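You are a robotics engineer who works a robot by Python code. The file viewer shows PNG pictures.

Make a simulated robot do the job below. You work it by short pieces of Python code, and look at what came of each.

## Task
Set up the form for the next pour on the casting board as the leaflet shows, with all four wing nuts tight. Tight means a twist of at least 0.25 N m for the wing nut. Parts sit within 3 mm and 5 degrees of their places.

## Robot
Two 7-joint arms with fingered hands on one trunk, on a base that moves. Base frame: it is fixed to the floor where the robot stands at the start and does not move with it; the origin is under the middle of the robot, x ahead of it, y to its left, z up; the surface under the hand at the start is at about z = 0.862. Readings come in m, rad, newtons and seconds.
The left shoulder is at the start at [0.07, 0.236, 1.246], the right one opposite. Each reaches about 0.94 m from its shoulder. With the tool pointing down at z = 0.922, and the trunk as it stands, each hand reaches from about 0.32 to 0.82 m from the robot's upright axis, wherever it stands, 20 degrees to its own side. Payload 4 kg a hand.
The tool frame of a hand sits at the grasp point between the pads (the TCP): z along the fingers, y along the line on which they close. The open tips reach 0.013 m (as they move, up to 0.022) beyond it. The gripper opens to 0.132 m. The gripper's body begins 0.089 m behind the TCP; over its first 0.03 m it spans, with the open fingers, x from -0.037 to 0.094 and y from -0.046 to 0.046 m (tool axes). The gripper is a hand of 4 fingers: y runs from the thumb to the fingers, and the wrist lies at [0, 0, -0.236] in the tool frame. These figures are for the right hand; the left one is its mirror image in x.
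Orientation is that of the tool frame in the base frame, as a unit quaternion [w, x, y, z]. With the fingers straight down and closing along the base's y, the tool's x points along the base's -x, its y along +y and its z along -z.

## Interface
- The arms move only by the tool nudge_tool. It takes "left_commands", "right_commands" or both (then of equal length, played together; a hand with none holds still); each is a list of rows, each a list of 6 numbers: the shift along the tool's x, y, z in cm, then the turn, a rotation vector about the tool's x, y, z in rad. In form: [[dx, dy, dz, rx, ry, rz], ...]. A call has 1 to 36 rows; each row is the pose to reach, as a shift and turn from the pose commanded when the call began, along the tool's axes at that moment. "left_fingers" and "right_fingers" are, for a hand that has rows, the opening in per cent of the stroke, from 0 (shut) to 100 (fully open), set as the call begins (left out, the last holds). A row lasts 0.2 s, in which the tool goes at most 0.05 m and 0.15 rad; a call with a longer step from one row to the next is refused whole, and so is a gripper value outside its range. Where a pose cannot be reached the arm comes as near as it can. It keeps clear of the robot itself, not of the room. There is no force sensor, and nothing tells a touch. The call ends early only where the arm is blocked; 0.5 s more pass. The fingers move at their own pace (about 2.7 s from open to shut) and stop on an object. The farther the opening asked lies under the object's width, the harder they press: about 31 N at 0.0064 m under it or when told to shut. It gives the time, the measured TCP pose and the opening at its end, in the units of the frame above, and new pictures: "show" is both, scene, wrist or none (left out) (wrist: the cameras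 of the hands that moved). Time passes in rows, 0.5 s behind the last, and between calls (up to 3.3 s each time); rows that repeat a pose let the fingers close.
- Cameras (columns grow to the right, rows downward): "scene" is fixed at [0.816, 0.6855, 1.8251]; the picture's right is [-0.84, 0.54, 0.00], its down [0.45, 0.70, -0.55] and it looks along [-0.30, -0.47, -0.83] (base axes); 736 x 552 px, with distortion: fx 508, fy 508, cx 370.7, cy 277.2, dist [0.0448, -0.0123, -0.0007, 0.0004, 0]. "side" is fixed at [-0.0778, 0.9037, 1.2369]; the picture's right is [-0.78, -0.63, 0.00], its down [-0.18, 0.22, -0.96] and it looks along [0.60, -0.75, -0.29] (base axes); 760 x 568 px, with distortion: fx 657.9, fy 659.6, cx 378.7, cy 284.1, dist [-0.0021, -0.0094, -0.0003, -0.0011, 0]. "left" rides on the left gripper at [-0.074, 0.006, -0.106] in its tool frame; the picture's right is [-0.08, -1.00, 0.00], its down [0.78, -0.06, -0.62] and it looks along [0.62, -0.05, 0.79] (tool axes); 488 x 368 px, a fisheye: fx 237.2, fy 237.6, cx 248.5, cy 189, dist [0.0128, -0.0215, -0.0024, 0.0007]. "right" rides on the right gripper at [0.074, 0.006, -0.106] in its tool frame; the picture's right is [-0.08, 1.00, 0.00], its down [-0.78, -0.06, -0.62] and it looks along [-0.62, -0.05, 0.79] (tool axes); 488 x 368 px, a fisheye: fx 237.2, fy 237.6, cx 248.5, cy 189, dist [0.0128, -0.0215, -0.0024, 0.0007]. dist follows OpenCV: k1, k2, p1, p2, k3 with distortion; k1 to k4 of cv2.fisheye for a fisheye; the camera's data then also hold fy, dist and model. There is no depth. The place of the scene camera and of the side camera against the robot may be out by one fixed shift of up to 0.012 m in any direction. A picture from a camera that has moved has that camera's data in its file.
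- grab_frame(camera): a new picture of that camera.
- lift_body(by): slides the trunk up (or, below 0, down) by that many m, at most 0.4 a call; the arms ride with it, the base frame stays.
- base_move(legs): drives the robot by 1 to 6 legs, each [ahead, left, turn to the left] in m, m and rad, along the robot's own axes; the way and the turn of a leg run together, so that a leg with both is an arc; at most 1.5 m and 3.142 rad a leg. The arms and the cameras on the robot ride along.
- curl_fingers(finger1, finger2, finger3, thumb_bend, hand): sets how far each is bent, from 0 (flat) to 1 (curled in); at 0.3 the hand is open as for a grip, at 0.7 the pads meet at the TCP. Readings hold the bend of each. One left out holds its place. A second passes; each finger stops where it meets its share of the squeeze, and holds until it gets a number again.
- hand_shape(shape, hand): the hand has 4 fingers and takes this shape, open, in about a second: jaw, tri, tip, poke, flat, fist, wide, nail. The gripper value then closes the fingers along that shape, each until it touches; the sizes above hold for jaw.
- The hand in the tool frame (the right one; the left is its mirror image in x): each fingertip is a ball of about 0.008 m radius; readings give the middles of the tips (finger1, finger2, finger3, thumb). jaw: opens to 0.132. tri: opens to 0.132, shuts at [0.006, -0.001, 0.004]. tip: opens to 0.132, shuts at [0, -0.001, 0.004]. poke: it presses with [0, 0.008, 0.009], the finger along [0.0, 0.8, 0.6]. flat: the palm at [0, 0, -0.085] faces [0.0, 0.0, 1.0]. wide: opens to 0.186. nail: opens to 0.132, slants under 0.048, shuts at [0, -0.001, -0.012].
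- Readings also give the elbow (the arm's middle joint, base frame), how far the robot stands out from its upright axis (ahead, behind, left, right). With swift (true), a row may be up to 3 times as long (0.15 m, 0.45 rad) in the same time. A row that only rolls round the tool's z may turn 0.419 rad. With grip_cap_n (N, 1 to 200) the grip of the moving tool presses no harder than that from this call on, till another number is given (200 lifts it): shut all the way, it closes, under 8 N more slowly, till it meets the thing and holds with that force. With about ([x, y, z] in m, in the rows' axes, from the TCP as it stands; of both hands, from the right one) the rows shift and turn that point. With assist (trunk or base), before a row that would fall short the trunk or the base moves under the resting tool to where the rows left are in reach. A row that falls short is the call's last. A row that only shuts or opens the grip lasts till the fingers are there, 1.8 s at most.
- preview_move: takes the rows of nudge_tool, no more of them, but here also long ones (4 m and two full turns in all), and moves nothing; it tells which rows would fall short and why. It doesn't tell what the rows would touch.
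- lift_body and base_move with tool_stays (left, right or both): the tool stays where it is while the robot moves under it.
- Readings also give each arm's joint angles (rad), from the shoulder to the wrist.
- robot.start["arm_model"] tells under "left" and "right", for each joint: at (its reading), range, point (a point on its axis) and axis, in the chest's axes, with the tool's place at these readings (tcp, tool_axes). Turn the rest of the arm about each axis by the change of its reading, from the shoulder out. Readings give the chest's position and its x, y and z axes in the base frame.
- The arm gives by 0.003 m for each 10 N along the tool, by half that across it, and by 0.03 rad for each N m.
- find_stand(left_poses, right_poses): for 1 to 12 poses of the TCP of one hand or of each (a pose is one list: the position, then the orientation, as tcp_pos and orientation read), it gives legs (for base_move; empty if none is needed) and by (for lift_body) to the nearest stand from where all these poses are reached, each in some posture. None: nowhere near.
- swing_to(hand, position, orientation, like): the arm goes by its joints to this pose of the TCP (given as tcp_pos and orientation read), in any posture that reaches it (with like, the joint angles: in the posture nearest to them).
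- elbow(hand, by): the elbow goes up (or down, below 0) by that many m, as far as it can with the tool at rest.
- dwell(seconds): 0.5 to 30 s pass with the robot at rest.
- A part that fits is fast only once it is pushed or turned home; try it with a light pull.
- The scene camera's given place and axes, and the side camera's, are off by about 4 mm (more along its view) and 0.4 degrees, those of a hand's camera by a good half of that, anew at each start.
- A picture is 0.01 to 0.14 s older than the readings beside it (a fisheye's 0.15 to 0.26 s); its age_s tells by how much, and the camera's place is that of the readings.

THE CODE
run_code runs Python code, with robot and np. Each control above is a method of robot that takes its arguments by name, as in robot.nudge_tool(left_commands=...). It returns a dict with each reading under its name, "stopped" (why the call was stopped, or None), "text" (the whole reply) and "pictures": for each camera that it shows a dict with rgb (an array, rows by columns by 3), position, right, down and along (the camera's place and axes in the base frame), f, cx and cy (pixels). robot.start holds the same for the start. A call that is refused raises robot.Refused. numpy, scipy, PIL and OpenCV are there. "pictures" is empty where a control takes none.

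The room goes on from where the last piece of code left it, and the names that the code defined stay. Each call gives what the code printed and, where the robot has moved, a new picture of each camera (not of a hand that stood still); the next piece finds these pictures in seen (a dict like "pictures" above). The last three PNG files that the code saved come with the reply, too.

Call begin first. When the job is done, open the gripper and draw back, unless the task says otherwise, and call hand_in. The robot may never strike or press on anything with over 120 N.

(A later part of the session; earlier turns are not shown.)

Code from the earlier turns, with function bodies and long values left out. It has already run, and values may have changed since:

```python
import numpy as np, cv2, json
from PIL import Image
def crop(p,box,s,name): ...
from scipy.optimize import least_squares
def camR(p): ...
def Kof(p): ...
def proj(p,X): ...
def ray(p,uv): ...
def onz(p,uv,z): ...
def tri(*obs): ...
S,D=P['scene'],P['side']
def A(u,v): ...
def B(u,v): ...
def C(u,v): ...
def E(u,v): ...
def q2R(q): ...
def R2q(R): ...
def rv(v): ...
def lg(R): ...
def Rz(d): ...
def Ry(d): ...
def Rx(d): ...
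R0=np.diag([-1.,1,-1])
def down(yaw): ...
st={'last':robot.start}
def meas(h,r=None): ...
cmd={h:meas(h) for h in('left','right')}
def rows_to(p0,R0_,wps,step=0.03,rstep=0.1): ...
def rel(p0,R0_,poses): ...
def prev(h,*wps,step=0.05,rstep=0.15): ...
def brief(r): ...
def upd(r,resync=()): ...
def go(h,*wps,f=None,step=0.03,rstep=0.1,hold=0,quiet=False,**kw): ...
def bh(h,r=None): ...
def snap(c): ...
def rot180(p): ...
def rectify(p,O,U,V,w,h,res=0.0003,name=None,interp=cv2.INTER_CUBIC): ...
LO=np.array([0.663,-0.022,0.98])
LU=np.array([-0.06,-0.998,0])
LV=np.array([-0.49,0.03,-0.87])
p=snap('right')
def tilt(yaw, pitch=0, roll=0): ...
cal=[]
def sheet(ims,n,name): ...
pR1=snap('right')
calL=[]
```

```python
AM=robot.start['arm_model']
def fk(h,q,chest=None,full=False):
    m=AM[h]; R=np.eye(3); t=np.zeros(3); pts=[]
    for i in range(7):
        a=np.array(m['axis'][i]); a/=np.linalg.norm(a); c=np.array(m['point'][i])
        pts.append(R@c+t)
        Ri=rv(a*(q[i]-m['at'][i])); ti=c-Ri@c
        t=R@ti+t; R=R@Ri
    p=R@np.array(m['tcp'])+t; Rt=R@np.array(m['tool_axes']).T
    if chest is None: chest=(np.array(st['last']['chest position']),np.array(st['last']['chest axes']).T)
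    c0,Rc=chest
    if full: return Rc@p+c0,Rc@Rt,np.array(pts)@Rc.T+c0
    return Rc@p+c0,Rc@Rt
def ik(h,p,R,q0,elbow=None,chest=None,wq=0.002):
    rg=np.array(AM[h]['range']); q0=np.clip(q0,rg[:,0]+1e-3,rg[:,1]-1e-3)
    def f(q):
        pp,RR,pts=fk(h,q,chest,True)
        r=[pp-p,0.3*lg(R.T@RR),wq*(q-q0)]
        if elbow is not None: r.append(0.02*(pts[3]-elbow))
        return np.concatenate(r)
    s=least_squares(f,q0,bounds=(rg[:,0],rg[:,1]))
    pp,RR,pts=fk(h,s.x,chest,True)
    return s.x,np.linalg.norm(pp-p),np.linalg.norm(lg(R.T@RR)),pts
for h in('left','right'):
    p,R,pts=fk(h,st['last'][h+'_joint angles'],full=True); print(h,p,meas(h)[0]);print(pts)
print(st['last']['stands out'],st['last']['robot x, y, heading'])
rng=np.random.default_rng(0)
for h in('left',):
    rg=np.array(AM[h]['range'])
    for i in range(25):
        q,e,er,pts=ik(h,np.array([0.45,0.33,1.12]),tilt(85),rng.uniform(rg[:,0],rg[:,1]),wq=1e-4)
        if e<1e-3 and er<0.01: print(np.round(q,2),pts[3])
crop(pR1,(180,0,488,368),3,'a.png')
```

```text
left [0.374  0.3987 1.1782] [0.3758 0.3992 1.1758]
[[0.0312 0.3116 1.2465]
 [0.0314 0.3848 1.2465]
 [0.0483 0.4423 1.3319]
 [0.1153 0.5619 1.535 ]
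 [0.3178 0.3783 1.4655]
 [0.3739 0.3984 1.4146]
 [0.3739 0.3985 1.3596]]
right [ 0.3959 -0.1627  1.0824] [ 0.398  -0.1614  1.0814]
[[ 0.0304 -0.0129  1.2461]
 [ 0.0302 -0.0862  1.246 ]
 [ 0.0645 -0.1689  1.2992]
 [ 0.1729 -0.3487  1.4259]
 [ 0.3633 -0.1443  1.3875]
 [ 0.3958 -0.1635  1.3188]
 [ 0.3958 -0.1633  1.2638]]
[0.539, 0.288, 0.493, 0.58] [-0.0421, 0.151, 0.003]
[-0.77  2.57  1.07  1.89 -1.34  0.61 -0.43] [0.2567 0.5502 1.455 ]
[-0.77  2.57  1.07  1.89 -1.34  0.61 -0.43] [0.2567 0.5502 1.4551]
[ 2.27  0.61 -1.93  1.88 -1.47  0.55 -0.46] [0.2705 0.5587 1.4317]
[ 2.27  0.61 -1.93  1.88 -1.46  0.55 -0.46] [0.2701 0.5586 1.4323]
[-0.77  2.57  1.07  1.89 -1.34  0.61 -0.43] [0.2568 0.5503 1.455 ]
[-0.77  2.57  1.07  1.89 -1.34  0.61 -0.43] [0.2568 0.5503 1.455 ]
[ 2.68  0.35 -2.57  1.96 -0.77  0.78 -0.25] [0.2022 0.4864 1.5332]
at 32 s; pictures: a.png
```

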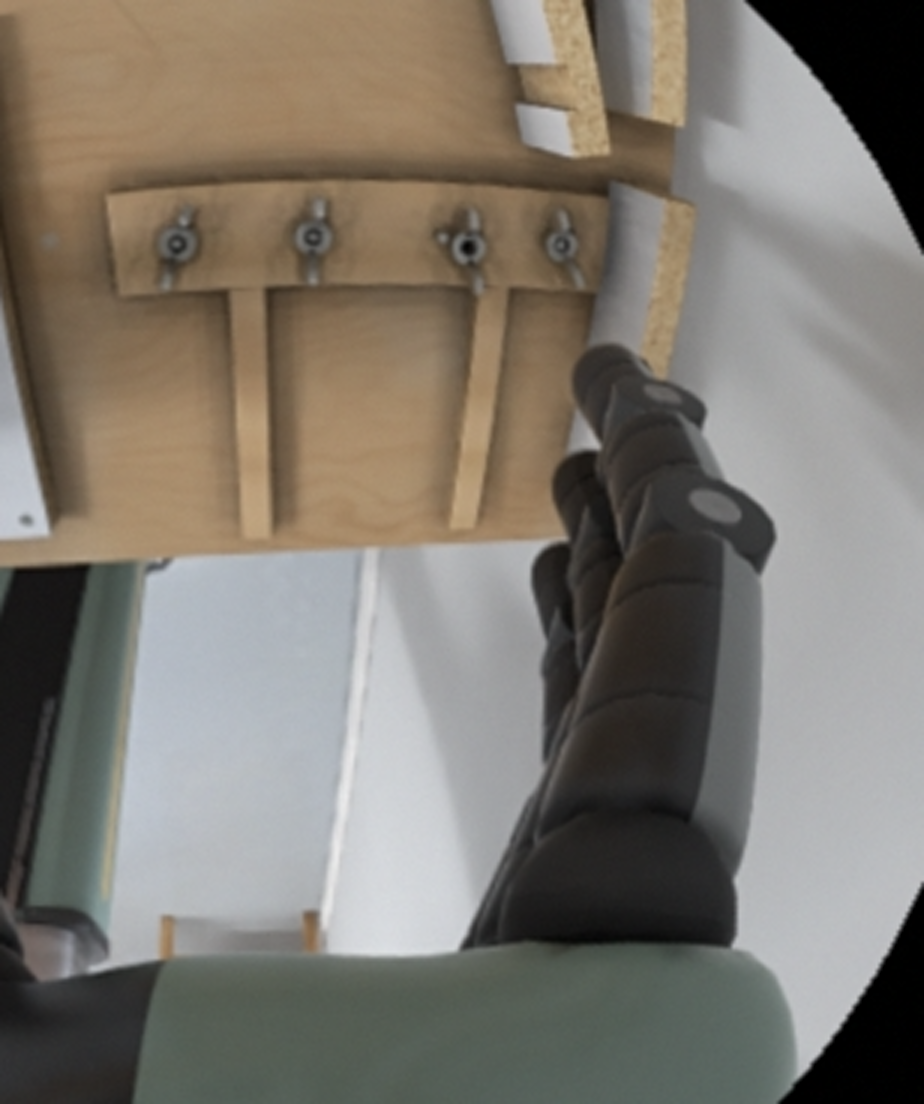

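```python
def F(u,v): return (180+(u+.5)/3-.5,(v+.5)/3-.5)
for uv in [(358,555),(352,650),(338,780),(322,905)]: print(onz(pR1,F(*uv),0))
for uv in [(379,555),(368,650),(348,780),(333,905)]: print('top',onz(pR1,F(*uv),0.08))
print('table edge',onz(pR1,F(672,160),0.844))
crop(seen['scene'],(420,140,736,280),4,'a.png')
crop(seen['side'],(420,0,760,568),2,'b.png')
```

```text
[-0.4676 -0.3389  0.    ]
[-0.7504 -0.3162  0.    ]
[-1.288  -0.2641  0.    ]
[-2.1644 -0.1824  0.    ]
top [-0.4112 -0.3703  0.08  ]
top [-0.675  -0.3427  0.08  ]
top [-1.1758 -0.2856  0.08  ]
top [-1.9985 -0.2218  0.08  ]
table edge [ 0.4305 -0.4113  0.844 ]
at 32 s; pictures: a.png, b.png
```

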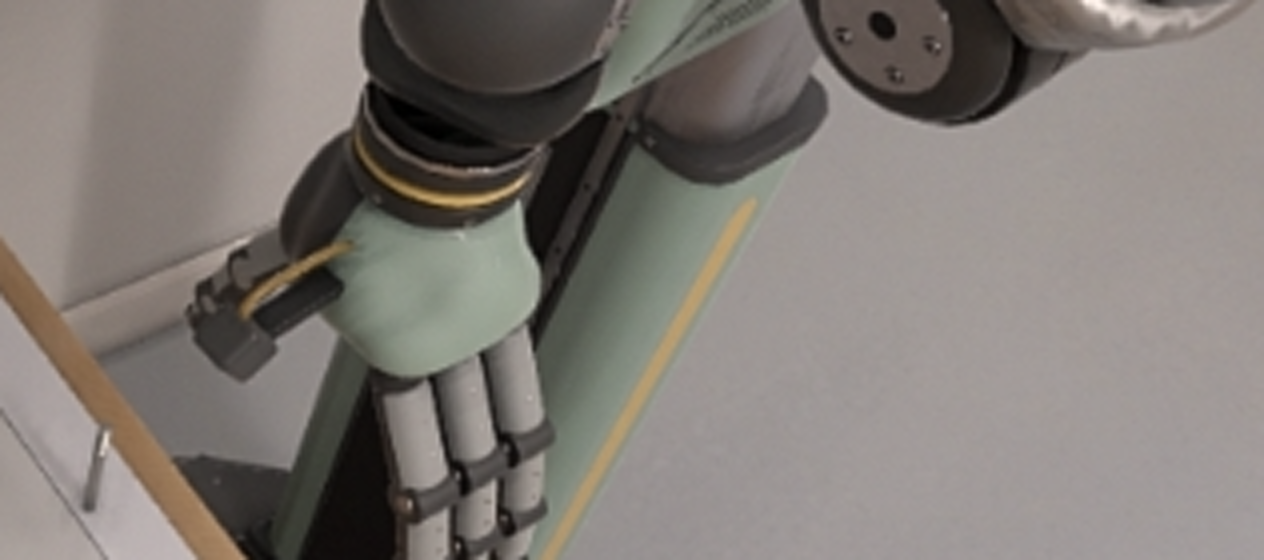

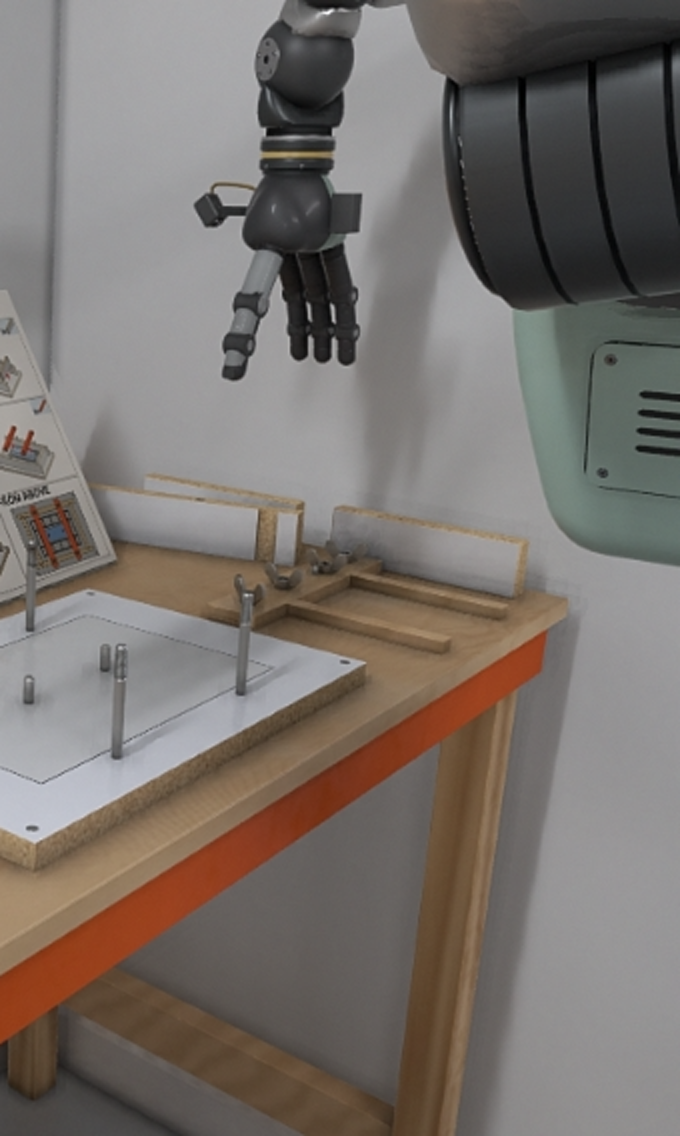

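```python
r=upd(robot.elbow(hand='right',by=0.06)); brief(r)
def vplane(p,uv):
    r=ray(p,uv); n=np.array([r[1],-r[0]]); n/=np.linalg.norm(n); return n,n@p['position'][:2]
for a,b in [((62,76),(447.5,60)),((103,146),(445.5,170))]:
    n1,d1=vplane(S,a); n2,d2=vplane(D,b); print(np.linalg.solve([n1,n2],[d1,d2]))
crop(S,(0,0,200,220),5,'a.png')
```

```text
t=32.3 stopped=None
 left: p=[0.3768 0.4002 1.1753] err_mm=[ 0.5 -3.1  0.2] rot_err=[ 0.46 -0.12 -0.  ] w=0.1319 elbow=[0.1138, 0.5626, 1.5325] q=[-0.195, 2.557, 0.572, 2.142, -1.035, 0.86, -1.915]
 right: p=[ 0.3974 -0.1607  1.0804] err_mm=[-2.6 -0.7  0.4] rot_err=[ 0.12  0.11 -0.16] w=0.132 elbow=[0.1639, -0.3312, 1.4532] q=[2.679, 0.834, -2.529, 2.133, -1.203, 0.543, -1.998]
 base=[-0.0421, 0.151, 0.003] out=[0.539, 0.288, 0.494, 0.564] chest=[-0.0383, 0.1513, 1.2454]
[ 0.8537 -0.5215]
[ 0.8534 -0.5259]
at 32 s; pictures: scene, side, a.png
```

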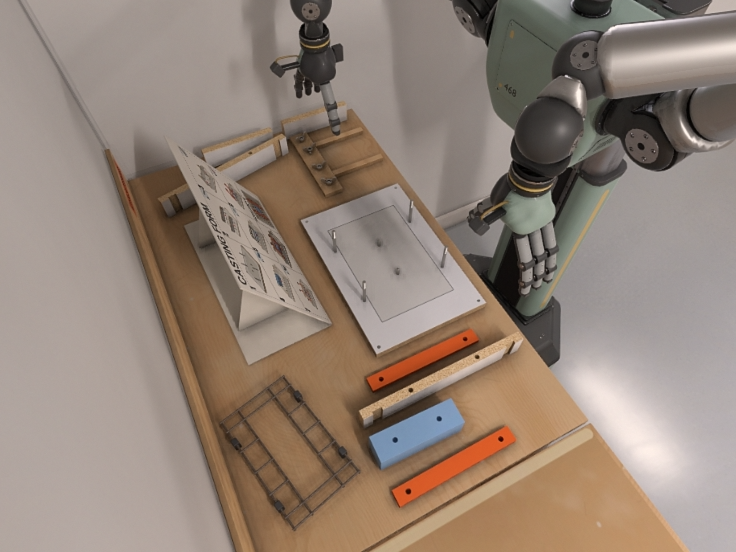

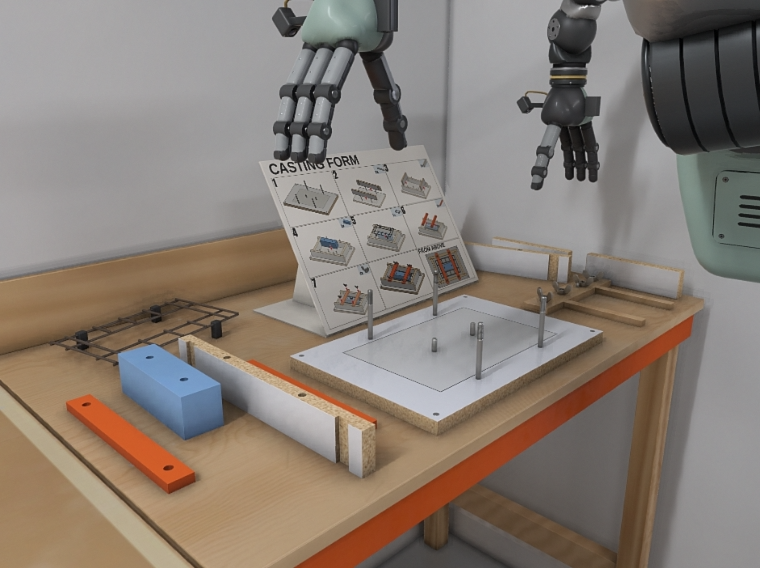

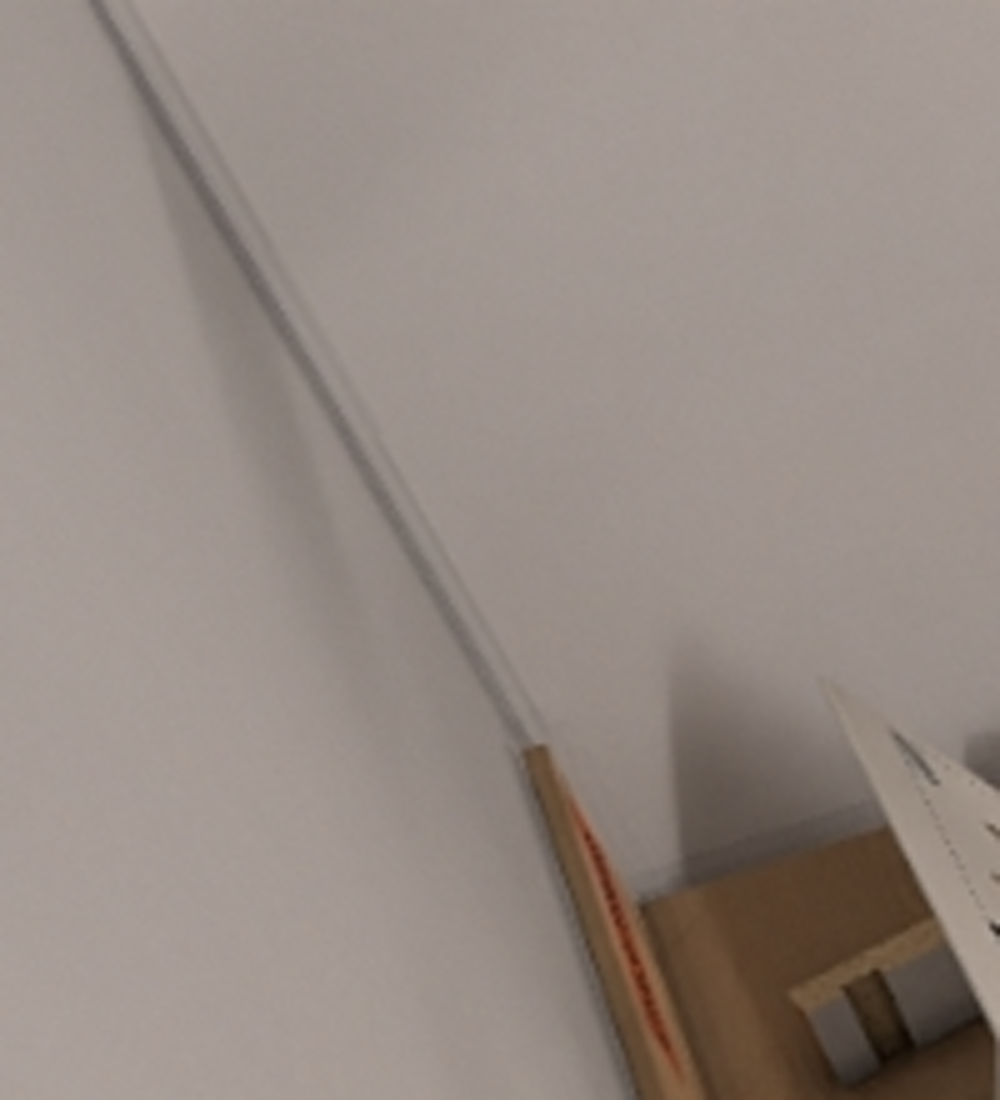

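```python
p=snap('left'); uv=proj(p,D['position']); print(uv)
im=p['rgb'].copy(); cv2.circle(im,tuple(int(x) for x in uv),8,(255,0,0),1); crop(im,(0,0,488,368),2.5,'a.png')
q,e,er,pts=ik('left',np.array([0.42,0.36,1.17]),tilt(0),np.array([2.4,0.45,-2.2,1.95,-1.1,0.6,-1.8])); print(q,e,er,pts[3])
qa=np.array(st['last']['left_joint angles'])
for t in np.linspace(0,1,9):
    pp,RR,pts=fk('left',qa+(q-qa)*t,full=True); print(round(t,2),pp,pts[3])
```

```text
[ 37.5629 329.8143]
[ 2.6303  0.5884 -2.2528  1.9588 -1.2701  0.7717 -1.9533] 6.3695060237555814e-06 1.1829979691002608e-05 [0.1947 0.5578 1.5002]
0.0 [0.3721 0.3997 1.1773] [0.1133 0.563  1.5342]
0.12 [0.3685 0.4902 1.2095] [0.0222 0.6375 1.487 ]
0.25 [0.3607 0.5268 1.1966] [-0.0219  0.6936  1.4016]
0.38 [0.3717 0.5026 1.1687] [-0.0061  0.7261  1.3131]
0.5 [0.3906 0.4338 1.1528] [0.0585 0.7331 1.2578]
0.62 [0.3978 0.3535 1.1495] [0.1422 0.7155 1.2576]
0.75 [0.3938 0.2993 1.1447] [0.209  0.677  1.3129]
0.88 [0.3987 0.2991 1.1413] [0.2304 0.6227 1.404 ]
1.0 [0.42 0.36 1.17] [0.1947 0.5578 1.5002]
at 32 s; pictures: a.png
```

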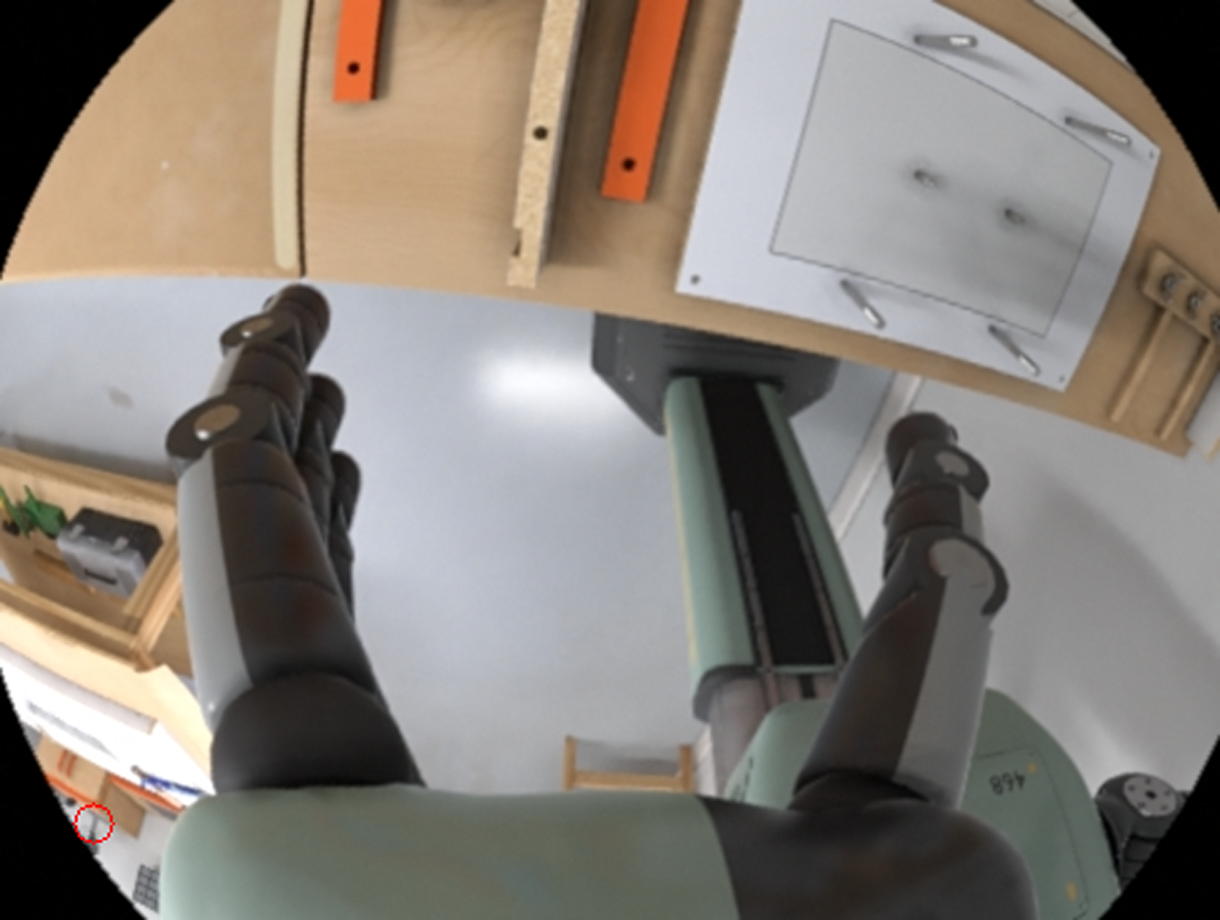

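```python
tp=np.array([0.42,0.36,1.17])
r=upd(robot.swing_to(hand='left',position=tp.tolist(),orientation=R2q(tilt(0)),like=[float(x) for x in q]))
cmd['left']=(tp,tilt(0)); brief(r)
calL=[]
for pos,R in [([0.38,0.15,1.06],tilt(0)),([0.40,0.13,1.00],tilt(-15,-15)),([0.40,0.14,1.02],tilt(40,-10)),([0.41,0.14,1.05],tilt(85,0)),([0.41,0.18,1.00],tilt(85,-20)),([0.41,0.15,1.02],tilt(85,0,15)),([0.42,0.14,1.04],tilt(130,-5,-10)),([0.42,0.15,1.04],tilt(175,0))]:
    pr=prev('left',(pos,R))
    if 'every row' not in pr['text']: print(pos,pr['text']); continue
    go('left',(pos,R),hold=2); calL.append(snap('left'))
sheet([p['rgb'] for p in calL],3,'a.png')
```

```text
Traceback (most recent call last):
  File "code15", line 3, in <module>
    r=upd(robot.swing_to(hand='left',position=tp.tolist(),orientation=R2q(tilt(0)),like=[float(x) for x in q]))
          ~~~~~~~~~~~~~~^^^^^^^^^^^^^^^^^^^^^^^^^^^^^^^^^^^^^^^^^^^^^^^^^^^^^^^^^^^^^^^^^^^^^^^^^^^^^^^^^^^^^^
Refused: it found no way there; nothing moved
at 32 s; pictures: scene, side
```

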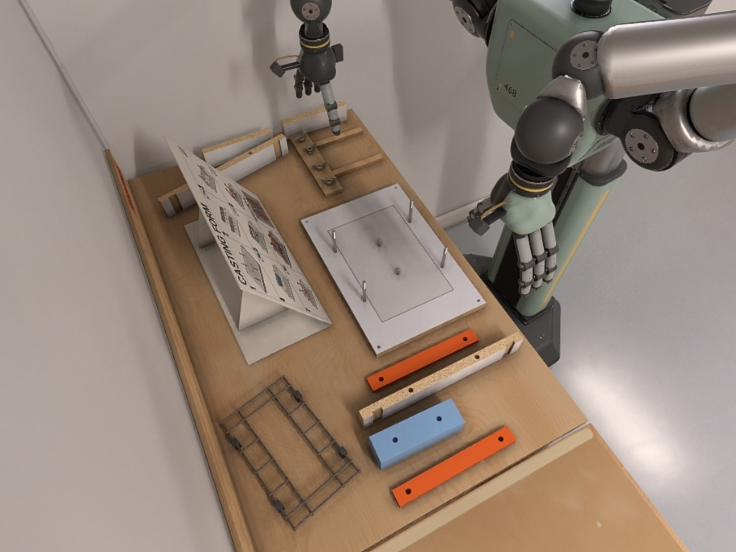

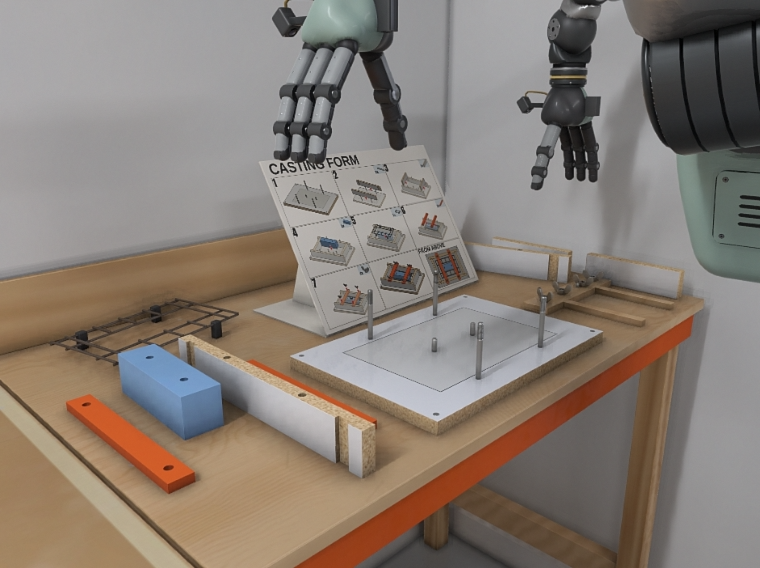

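```python
done=False
for tp,yaw in [([0.42,0.20,1.15],0),([0.42,0.20,1.15],60),([0.40,0.15,1.10],0),([0.45,0.40,1.10],0),([0.40,0.50,1.12],0),([0.45,0.25,1.20],85)]:
    tp=np.array(tp)
    q,e,er,pts=ik('left',tp,tilt(yaw),np.array([2.3,0.3,-2.0,1.95,-1.1,0.6,-1.8+np.radians(yaw)]))
    try:
        r=upd(robot.swing_to(hand='left',position=tp.tolist(),orientation=R2q(tilt(yaw)),like=[float(x) for x in q]))
        cmd['left']=(tp,tilt(yaw)); brief(r); done=True; break
    except robot.Refused as ex: print(tp,yaw,np.round(q,2),ex)
```

```text
[0.42 0.2  1.15] 0 [ 2.41  0.29 -1.96  1.83 -1.23  0.74 -1.63] it found no way there; nothing moved
[0.42 0.2  1.15] 60 [ 2.41  0.29 -1.97  1.83 -1.23  0.74 -0.58] it found no way there; nothing moved
[0.4  0.15 1.1 ] 0 [ 2.3   0.19 -1.91  1.87 -1.17  0.63 -1.45] it found no way there; nothing moved
t=39.2 stopped=None
 left: p=[0.4497 0.3997 1.0994] err_mm=[-0.3 -0.3 -0.6] rot_err=[-0.23 -0.11 -0.34] w=0.132 elbow=[0.2275, 0.5954, 1.441] q=[2.428, 0.717, -2.211, 1.944, -1.325, 0.56, -2.051]
 right: p=[ 0.3978 -0.1608  1.0805] err_mm=[-2.2 -0.8  0.5] rot_err=[ 0.12  0.11 -0.16] w=0.132 elbow=[0.1604, -0.3282, 1.4567] q=[2.69, 0.829, -2.541, 2.136, -1.19, 0.548, -1.995]
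 base=[-0.0421, 0.151, 0.003] out=[0.589, 0.288, 0.526, 0.563] chest=[-0.0371, 0.1505, 1.2463]
at 39 s; pictures: scene, left, side
```

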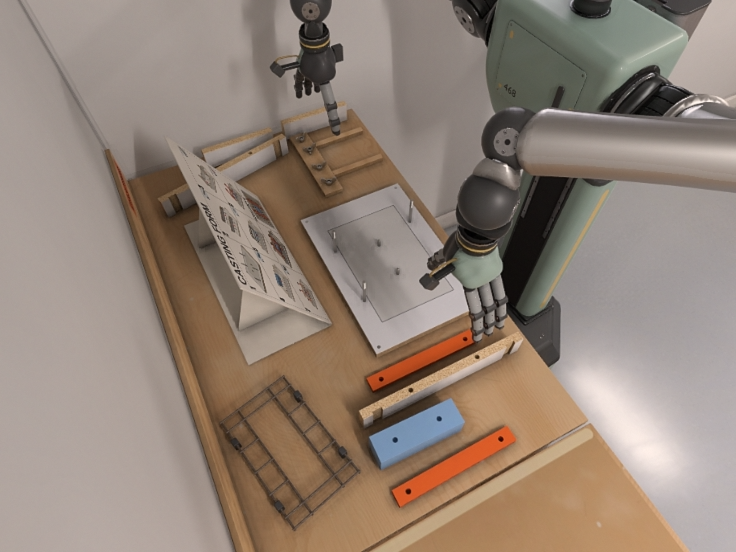

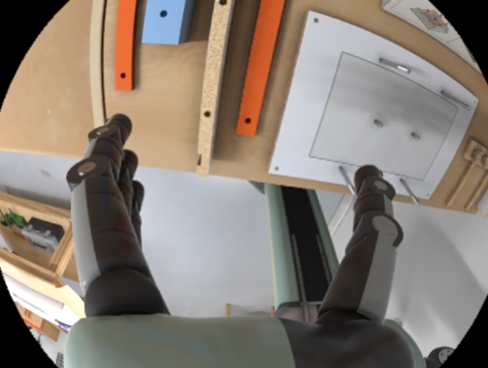

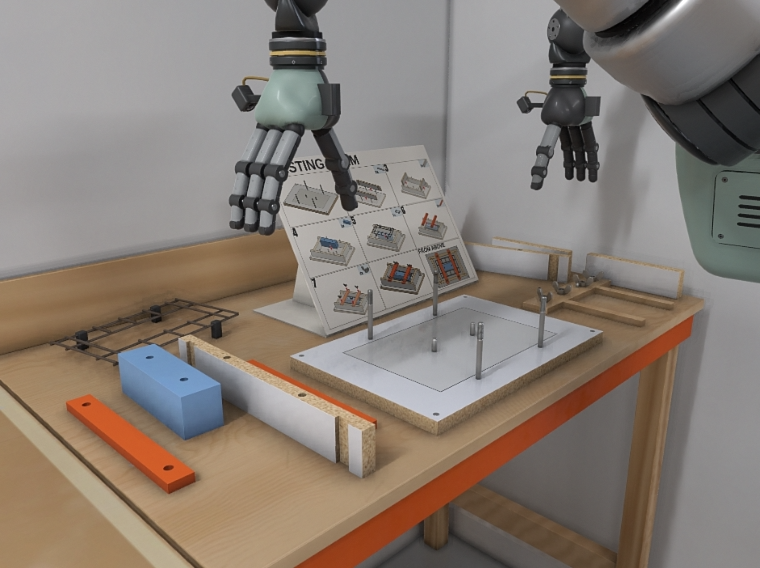

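```python
calL=[]
for pos,R in [([0.38,0.15,1.06],tilt(0)),([0.40,0.13,1.00],tilt(-15,-15)),([0.40,0.14,1.02],tilt(40,-10)),([0.41,0.14,1.05],tilt(85,0)),([0.41,0.18,1.00],tilt(85,-20)),([0.41,0.15,1.02],tilt(85,0,15)),([0.42,0.14,1.04],tilt(130,-5,-10)),([0.42,0.15,1.04],tilt(175,0))]:
    pr=prev('left',(pos,R))
    if 'every row' not in pr['text']: print(pos,pr['text']); continue
    go('left',(pos,R),hold=2); calL.append(snap('left'))
surL=[]
for pos,R in [([0.50,0.43,1.05],tilt(175)),([0.58,0.47,1.03],tilt(85,-10)),([0.50,0.45,1.03],tilt(0,-10))]:
    pr=prev('left',(pos,R))
    if 'every row' not in pr['text']: print(pos,pr['text']); continue
    go('left',(pos,R),hold=2); surL.append(snap('left'))
sheet([p['rgb'] for p in calL+surL],3,'a.png')
```

```text
t=41.6 left: p=[0.3772 0.1487 1.0604] err_mm=[-2.8 -1.3  0.4] rot_err=[-0.11  0.   -0.23] w=0.132 elbow=[0.3088, 0.4287, 1.4502] q=[2.227, 0.206, -1.881, 1.986, -1.148, 0.517, -1.351] chestz=1.2464
t=42.9 left: p=[0.3988 0.1289 0.9991] err_mm=[-1.2 -1.1 -0.9] rot_err=[ 0.13 -0.08 -0.16] w=0.132 elbow=[0.3246, 0.403, 1.4327] q=[2.175, 0.131, -1.969, 2.114, -1.04, 0.098, -1.447] chestz=1.2456
t=45.6 left: p=[0.4003 0.1386 1.0195] err_mm=[ 0.3 -1.4 -0.5] rot_err=[ 0.51  0.06 -0.18] w=0.132 elbow=[0.3177, 0.3675, 1.4388] q=[2.192, 0.04, -1.939, 1.937, -1.196, 0.367, -0.602] chestz=1.244
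t=48.7 left: p=[0.4087 0.1415 1.0498] err_mm=[-1.3  1.5 -0.2] rot_err=[0.33 0.15 0.06] w=0.132 elbow=[0.3269, 0.412, 1.4328] q=[2.166, 0.164, -1.892, 1.855, -1.199, 0.503, 0.037] chestz=1.2443
t=50.2 left: p=[0.4091 0.1807 1.0011] err_mm=[-0.9  0.7  1.1] rot_err=[0.06 0.03 0.15] w=0.132 elbow=[0.3195, 0.3237, 1.4317] q=[2.187, -0.101, -2.091, 1.778, -1.274, 0.534, 0.04] chestz=1.2457
t=51.7 left: p=[0.4101 0.1508 1.0208] err_mm=[0.1 0.8 0.8] rot_err=[-0.23 -0.05 -0.1 ] w=0.132 elbow=[0.3142, 0.4164, 1.4464] q=[2.224, 0.171, -1.972, 2.114, -1.072, 0.154, 0.255] chestz=1.2461
t=54.4 left: p=[0.42   0.1389 1.0379] err_mm=[ 0.  -1.1 -2.1] rot_err=[ 0.19  0.01 -0.14] w=0.132 elbow=[0.3417, 0.4169, 1.4078] q=[2.072, 0.162, -1.915, 1.676, -1.227, 0.653, 0.639] chestz=1.2461
t=57.1 left: p=[0.4208 0.1501 1.0402] err_mm=[0.8 0.1 0.2] rot_err=[-0.   -0.   -0.16] w=0.132 elbow=[0.3247, 0.4218, 1.4266] q=[2.145, 0.187, -1.915, 1.848, -1.192, 0.476, 1.567] chestz=1.2451
t=60.3 left: p=[0.5002 0.4301 1.0525] err_mm=[0.2 0.1 2.5] rot_err=[ 0.   -0.   -0.16] w=0.132 elbow=[0.2576, 0.5881, 1.4126] q=[2.292, 0.693, -2.271, 1.759, -1.276, 0.485, 0.859] chestz=1.2435
t=64.0 left: p=[0.5792 0.4702 1.0307] err_mm=[-0.8  0.2  0.7] rot_err=[-0.01  0.06 -0.29] w=0.132 elbow=[0.3065, 0.5172, 1.4115] q=[2.19, 0.449, -2.44, 1.41, -1.234, 0.504, -0.864] chestz=1.244
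t=67.5 left: p=[0.4997 0.45   1.0293] err_mm=[-0.3  0.  -0.7] rot_err=[ 0.23 -0.1   0.02] w=0.132 elbow=[0.2297, 0.6329, 1.3937] q=[2.3, 0.855, -2.265, 1.943, -1.204, 0.232, -2.133] chestz=1.244
at 68 s; pictures: scene, left, side, a.png
```

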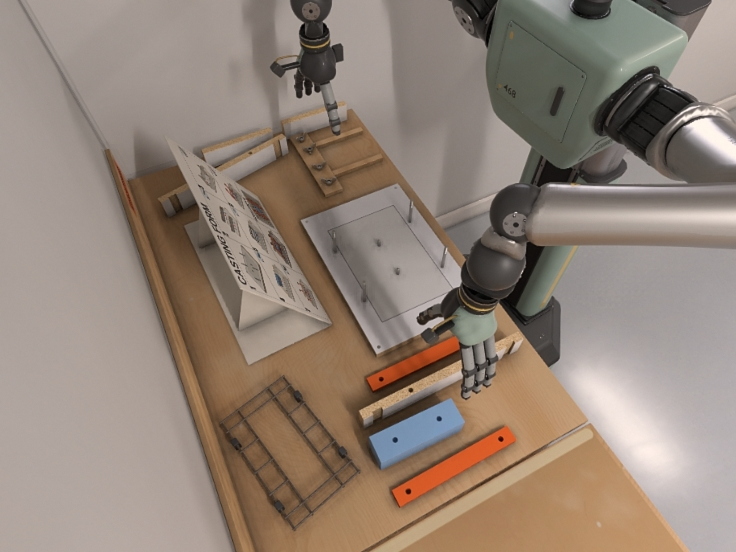

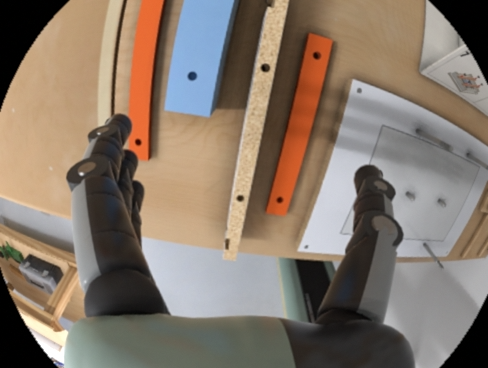

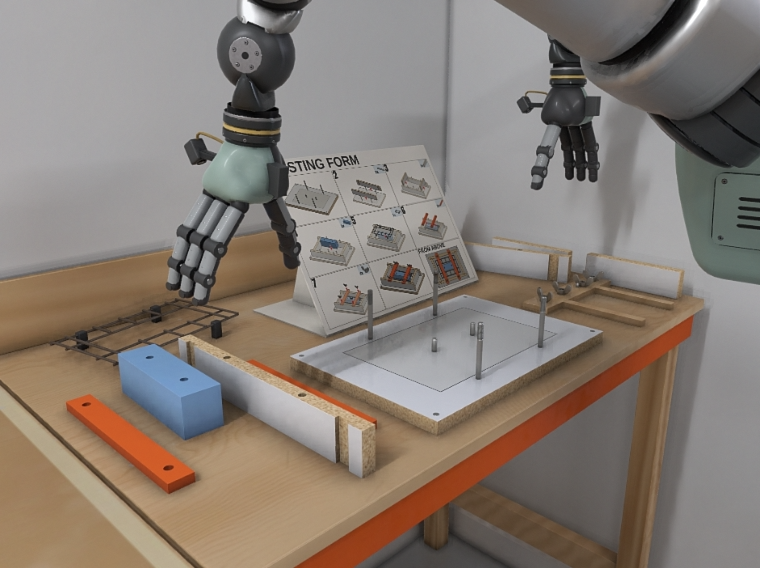

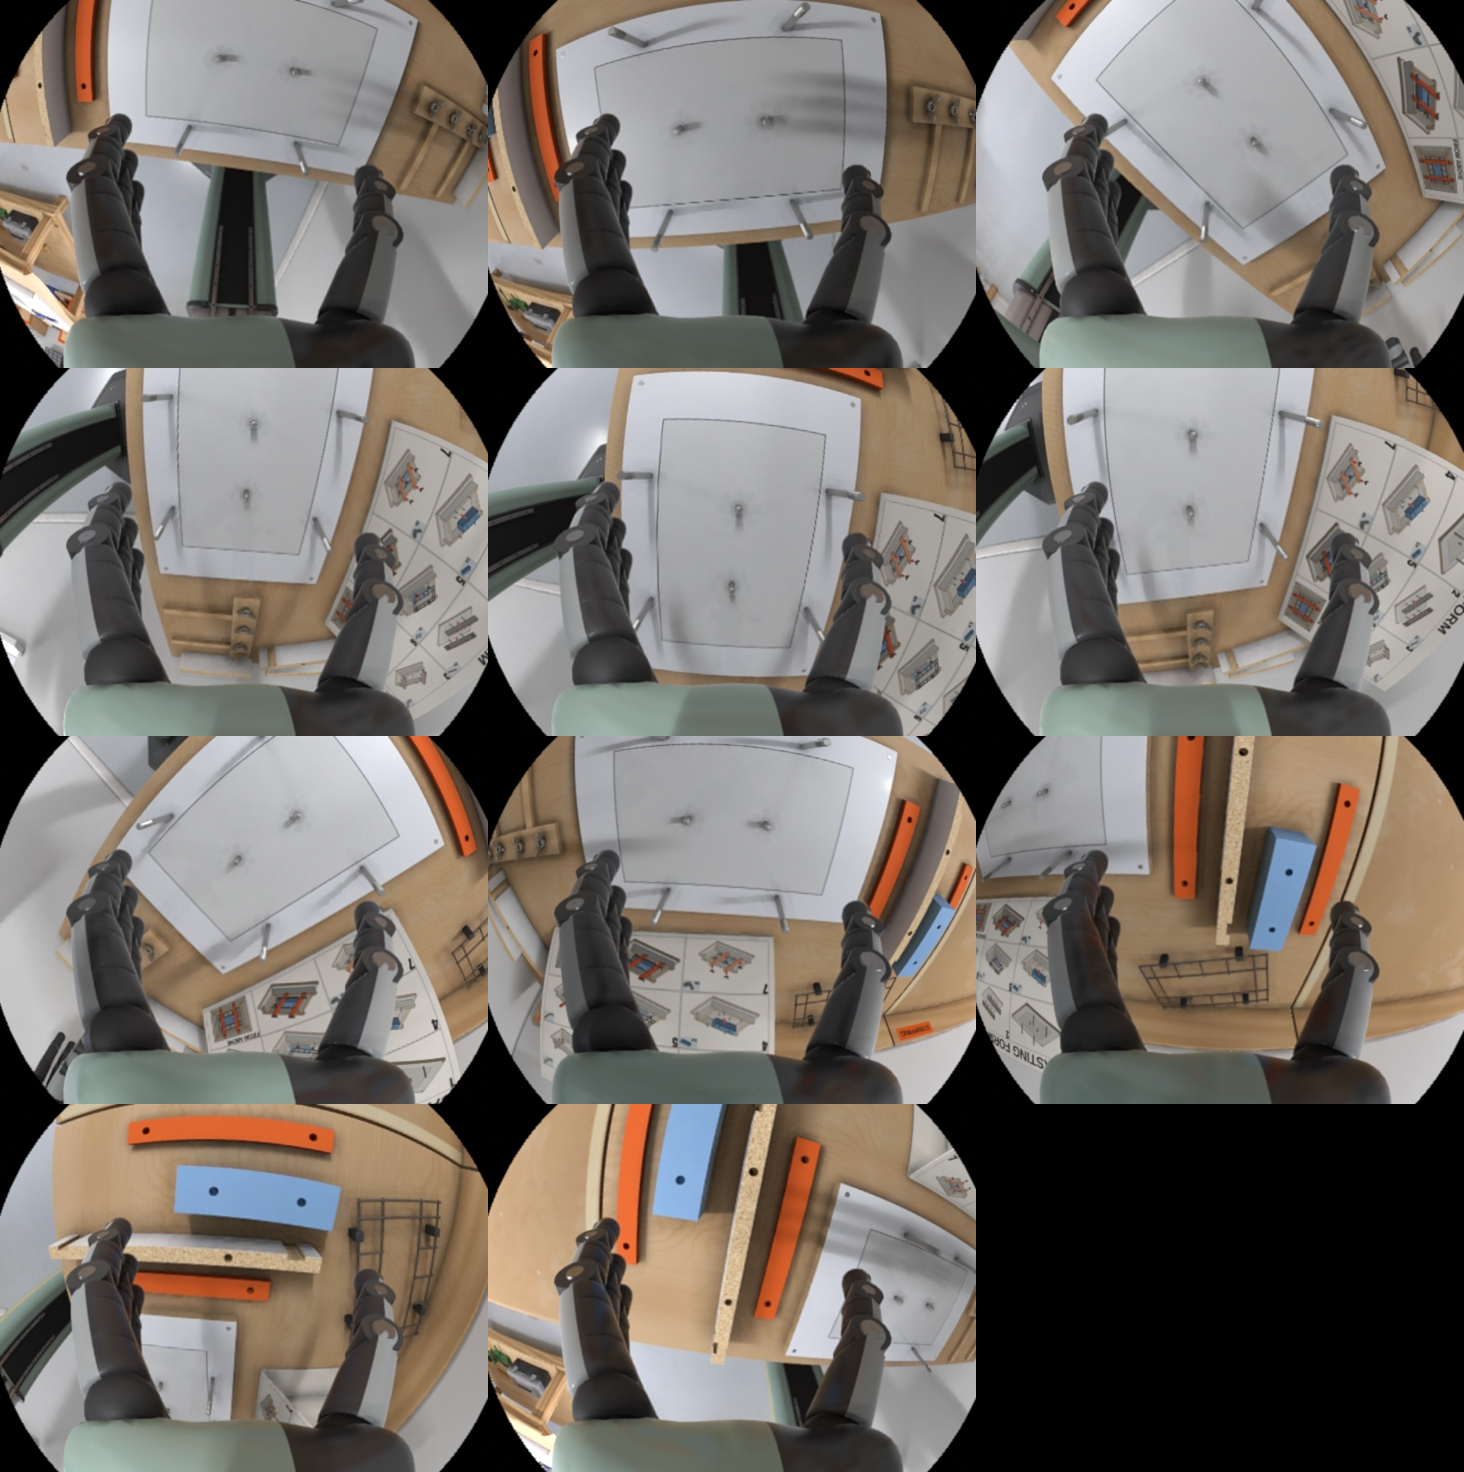

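```python
def withpose(p,pos,Rc):
    d=dict(p); d['position']=np.asarray(pos,float); d['right'],d['down'],d['along']=Rc[0],Rc[1],Rc[2]; return d
def ortho(M):
    u,s,vt=np.linalg.svd(M); return u@vt
Bo=np.array([0.411,0.124,0.862]); Byaw=-5.6
BR=Rz(Byaw)
ims=[rectify(p,Bo,-BR[:,1],-BR[:,0],0.44,0.32,0.0006) for p in (cal[7],cal[4],calL[4],calL[1])]
for im in ims:
    h,w=im.shape[:2]
    for yy in np.arange(-0.2,0.21,0.02):
        u=int(round(w/2-yy/0.0006)); cv2.line(im,(u,0),(u,8),(255,0,0),1); cv2.line(im,(u,h//2-4),(u,h//2+4),(255,0,0),1)
    for xx in np.arange(-0.14,0.15,0.02):
        v=int(round(h/2-xx/0.0006)); cv2.line(im,(0,v),(8,v),(255,0,0),1); cv2.line(im,(w//2-4,v),(w//2+4,v),(255,0,0),1)
sheet(ims,2,'a.png')
# nominal hand-eye from the given camera data
HE0={}
for h,L in(('right',cal),('left',calL)):
    ts=[];Rs=[]
    for p in L:
        pm,Rm=p['meas']; ts.append(Rm.T@(p['position']-pm)); Rs.append(camR(p)@Rm)
    print(h,np.mean(ts,0),np.std(ts,0)); HE0[h]=(np.mean(ts,0),ortho(np.mean(Rs,0))); print(HE0[h][1],np.std(Rs,0).max())
```

```text
right [ 0.0729  0.0051 -0.1058] [0.0004 0.0008 0.0007]
[[-0.0765  0.9971 -0.0009]
 [-0.7844 -0.0608 -0.6173]
 [-0.6155 -0.0465  0.7867]] 0.0019250695940185175
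left [-0.0738  0.0057 -0.1053] [0.0011 0.0008 0.001 ]
[[-0.0777 -0.997  -0.    ]
 [ 0.785  -0.0612 -0.6165]
 [ 0.6146 -0.0479  0.7874]] 0.001650133796611724
at 68 s; pictures: a.png
```

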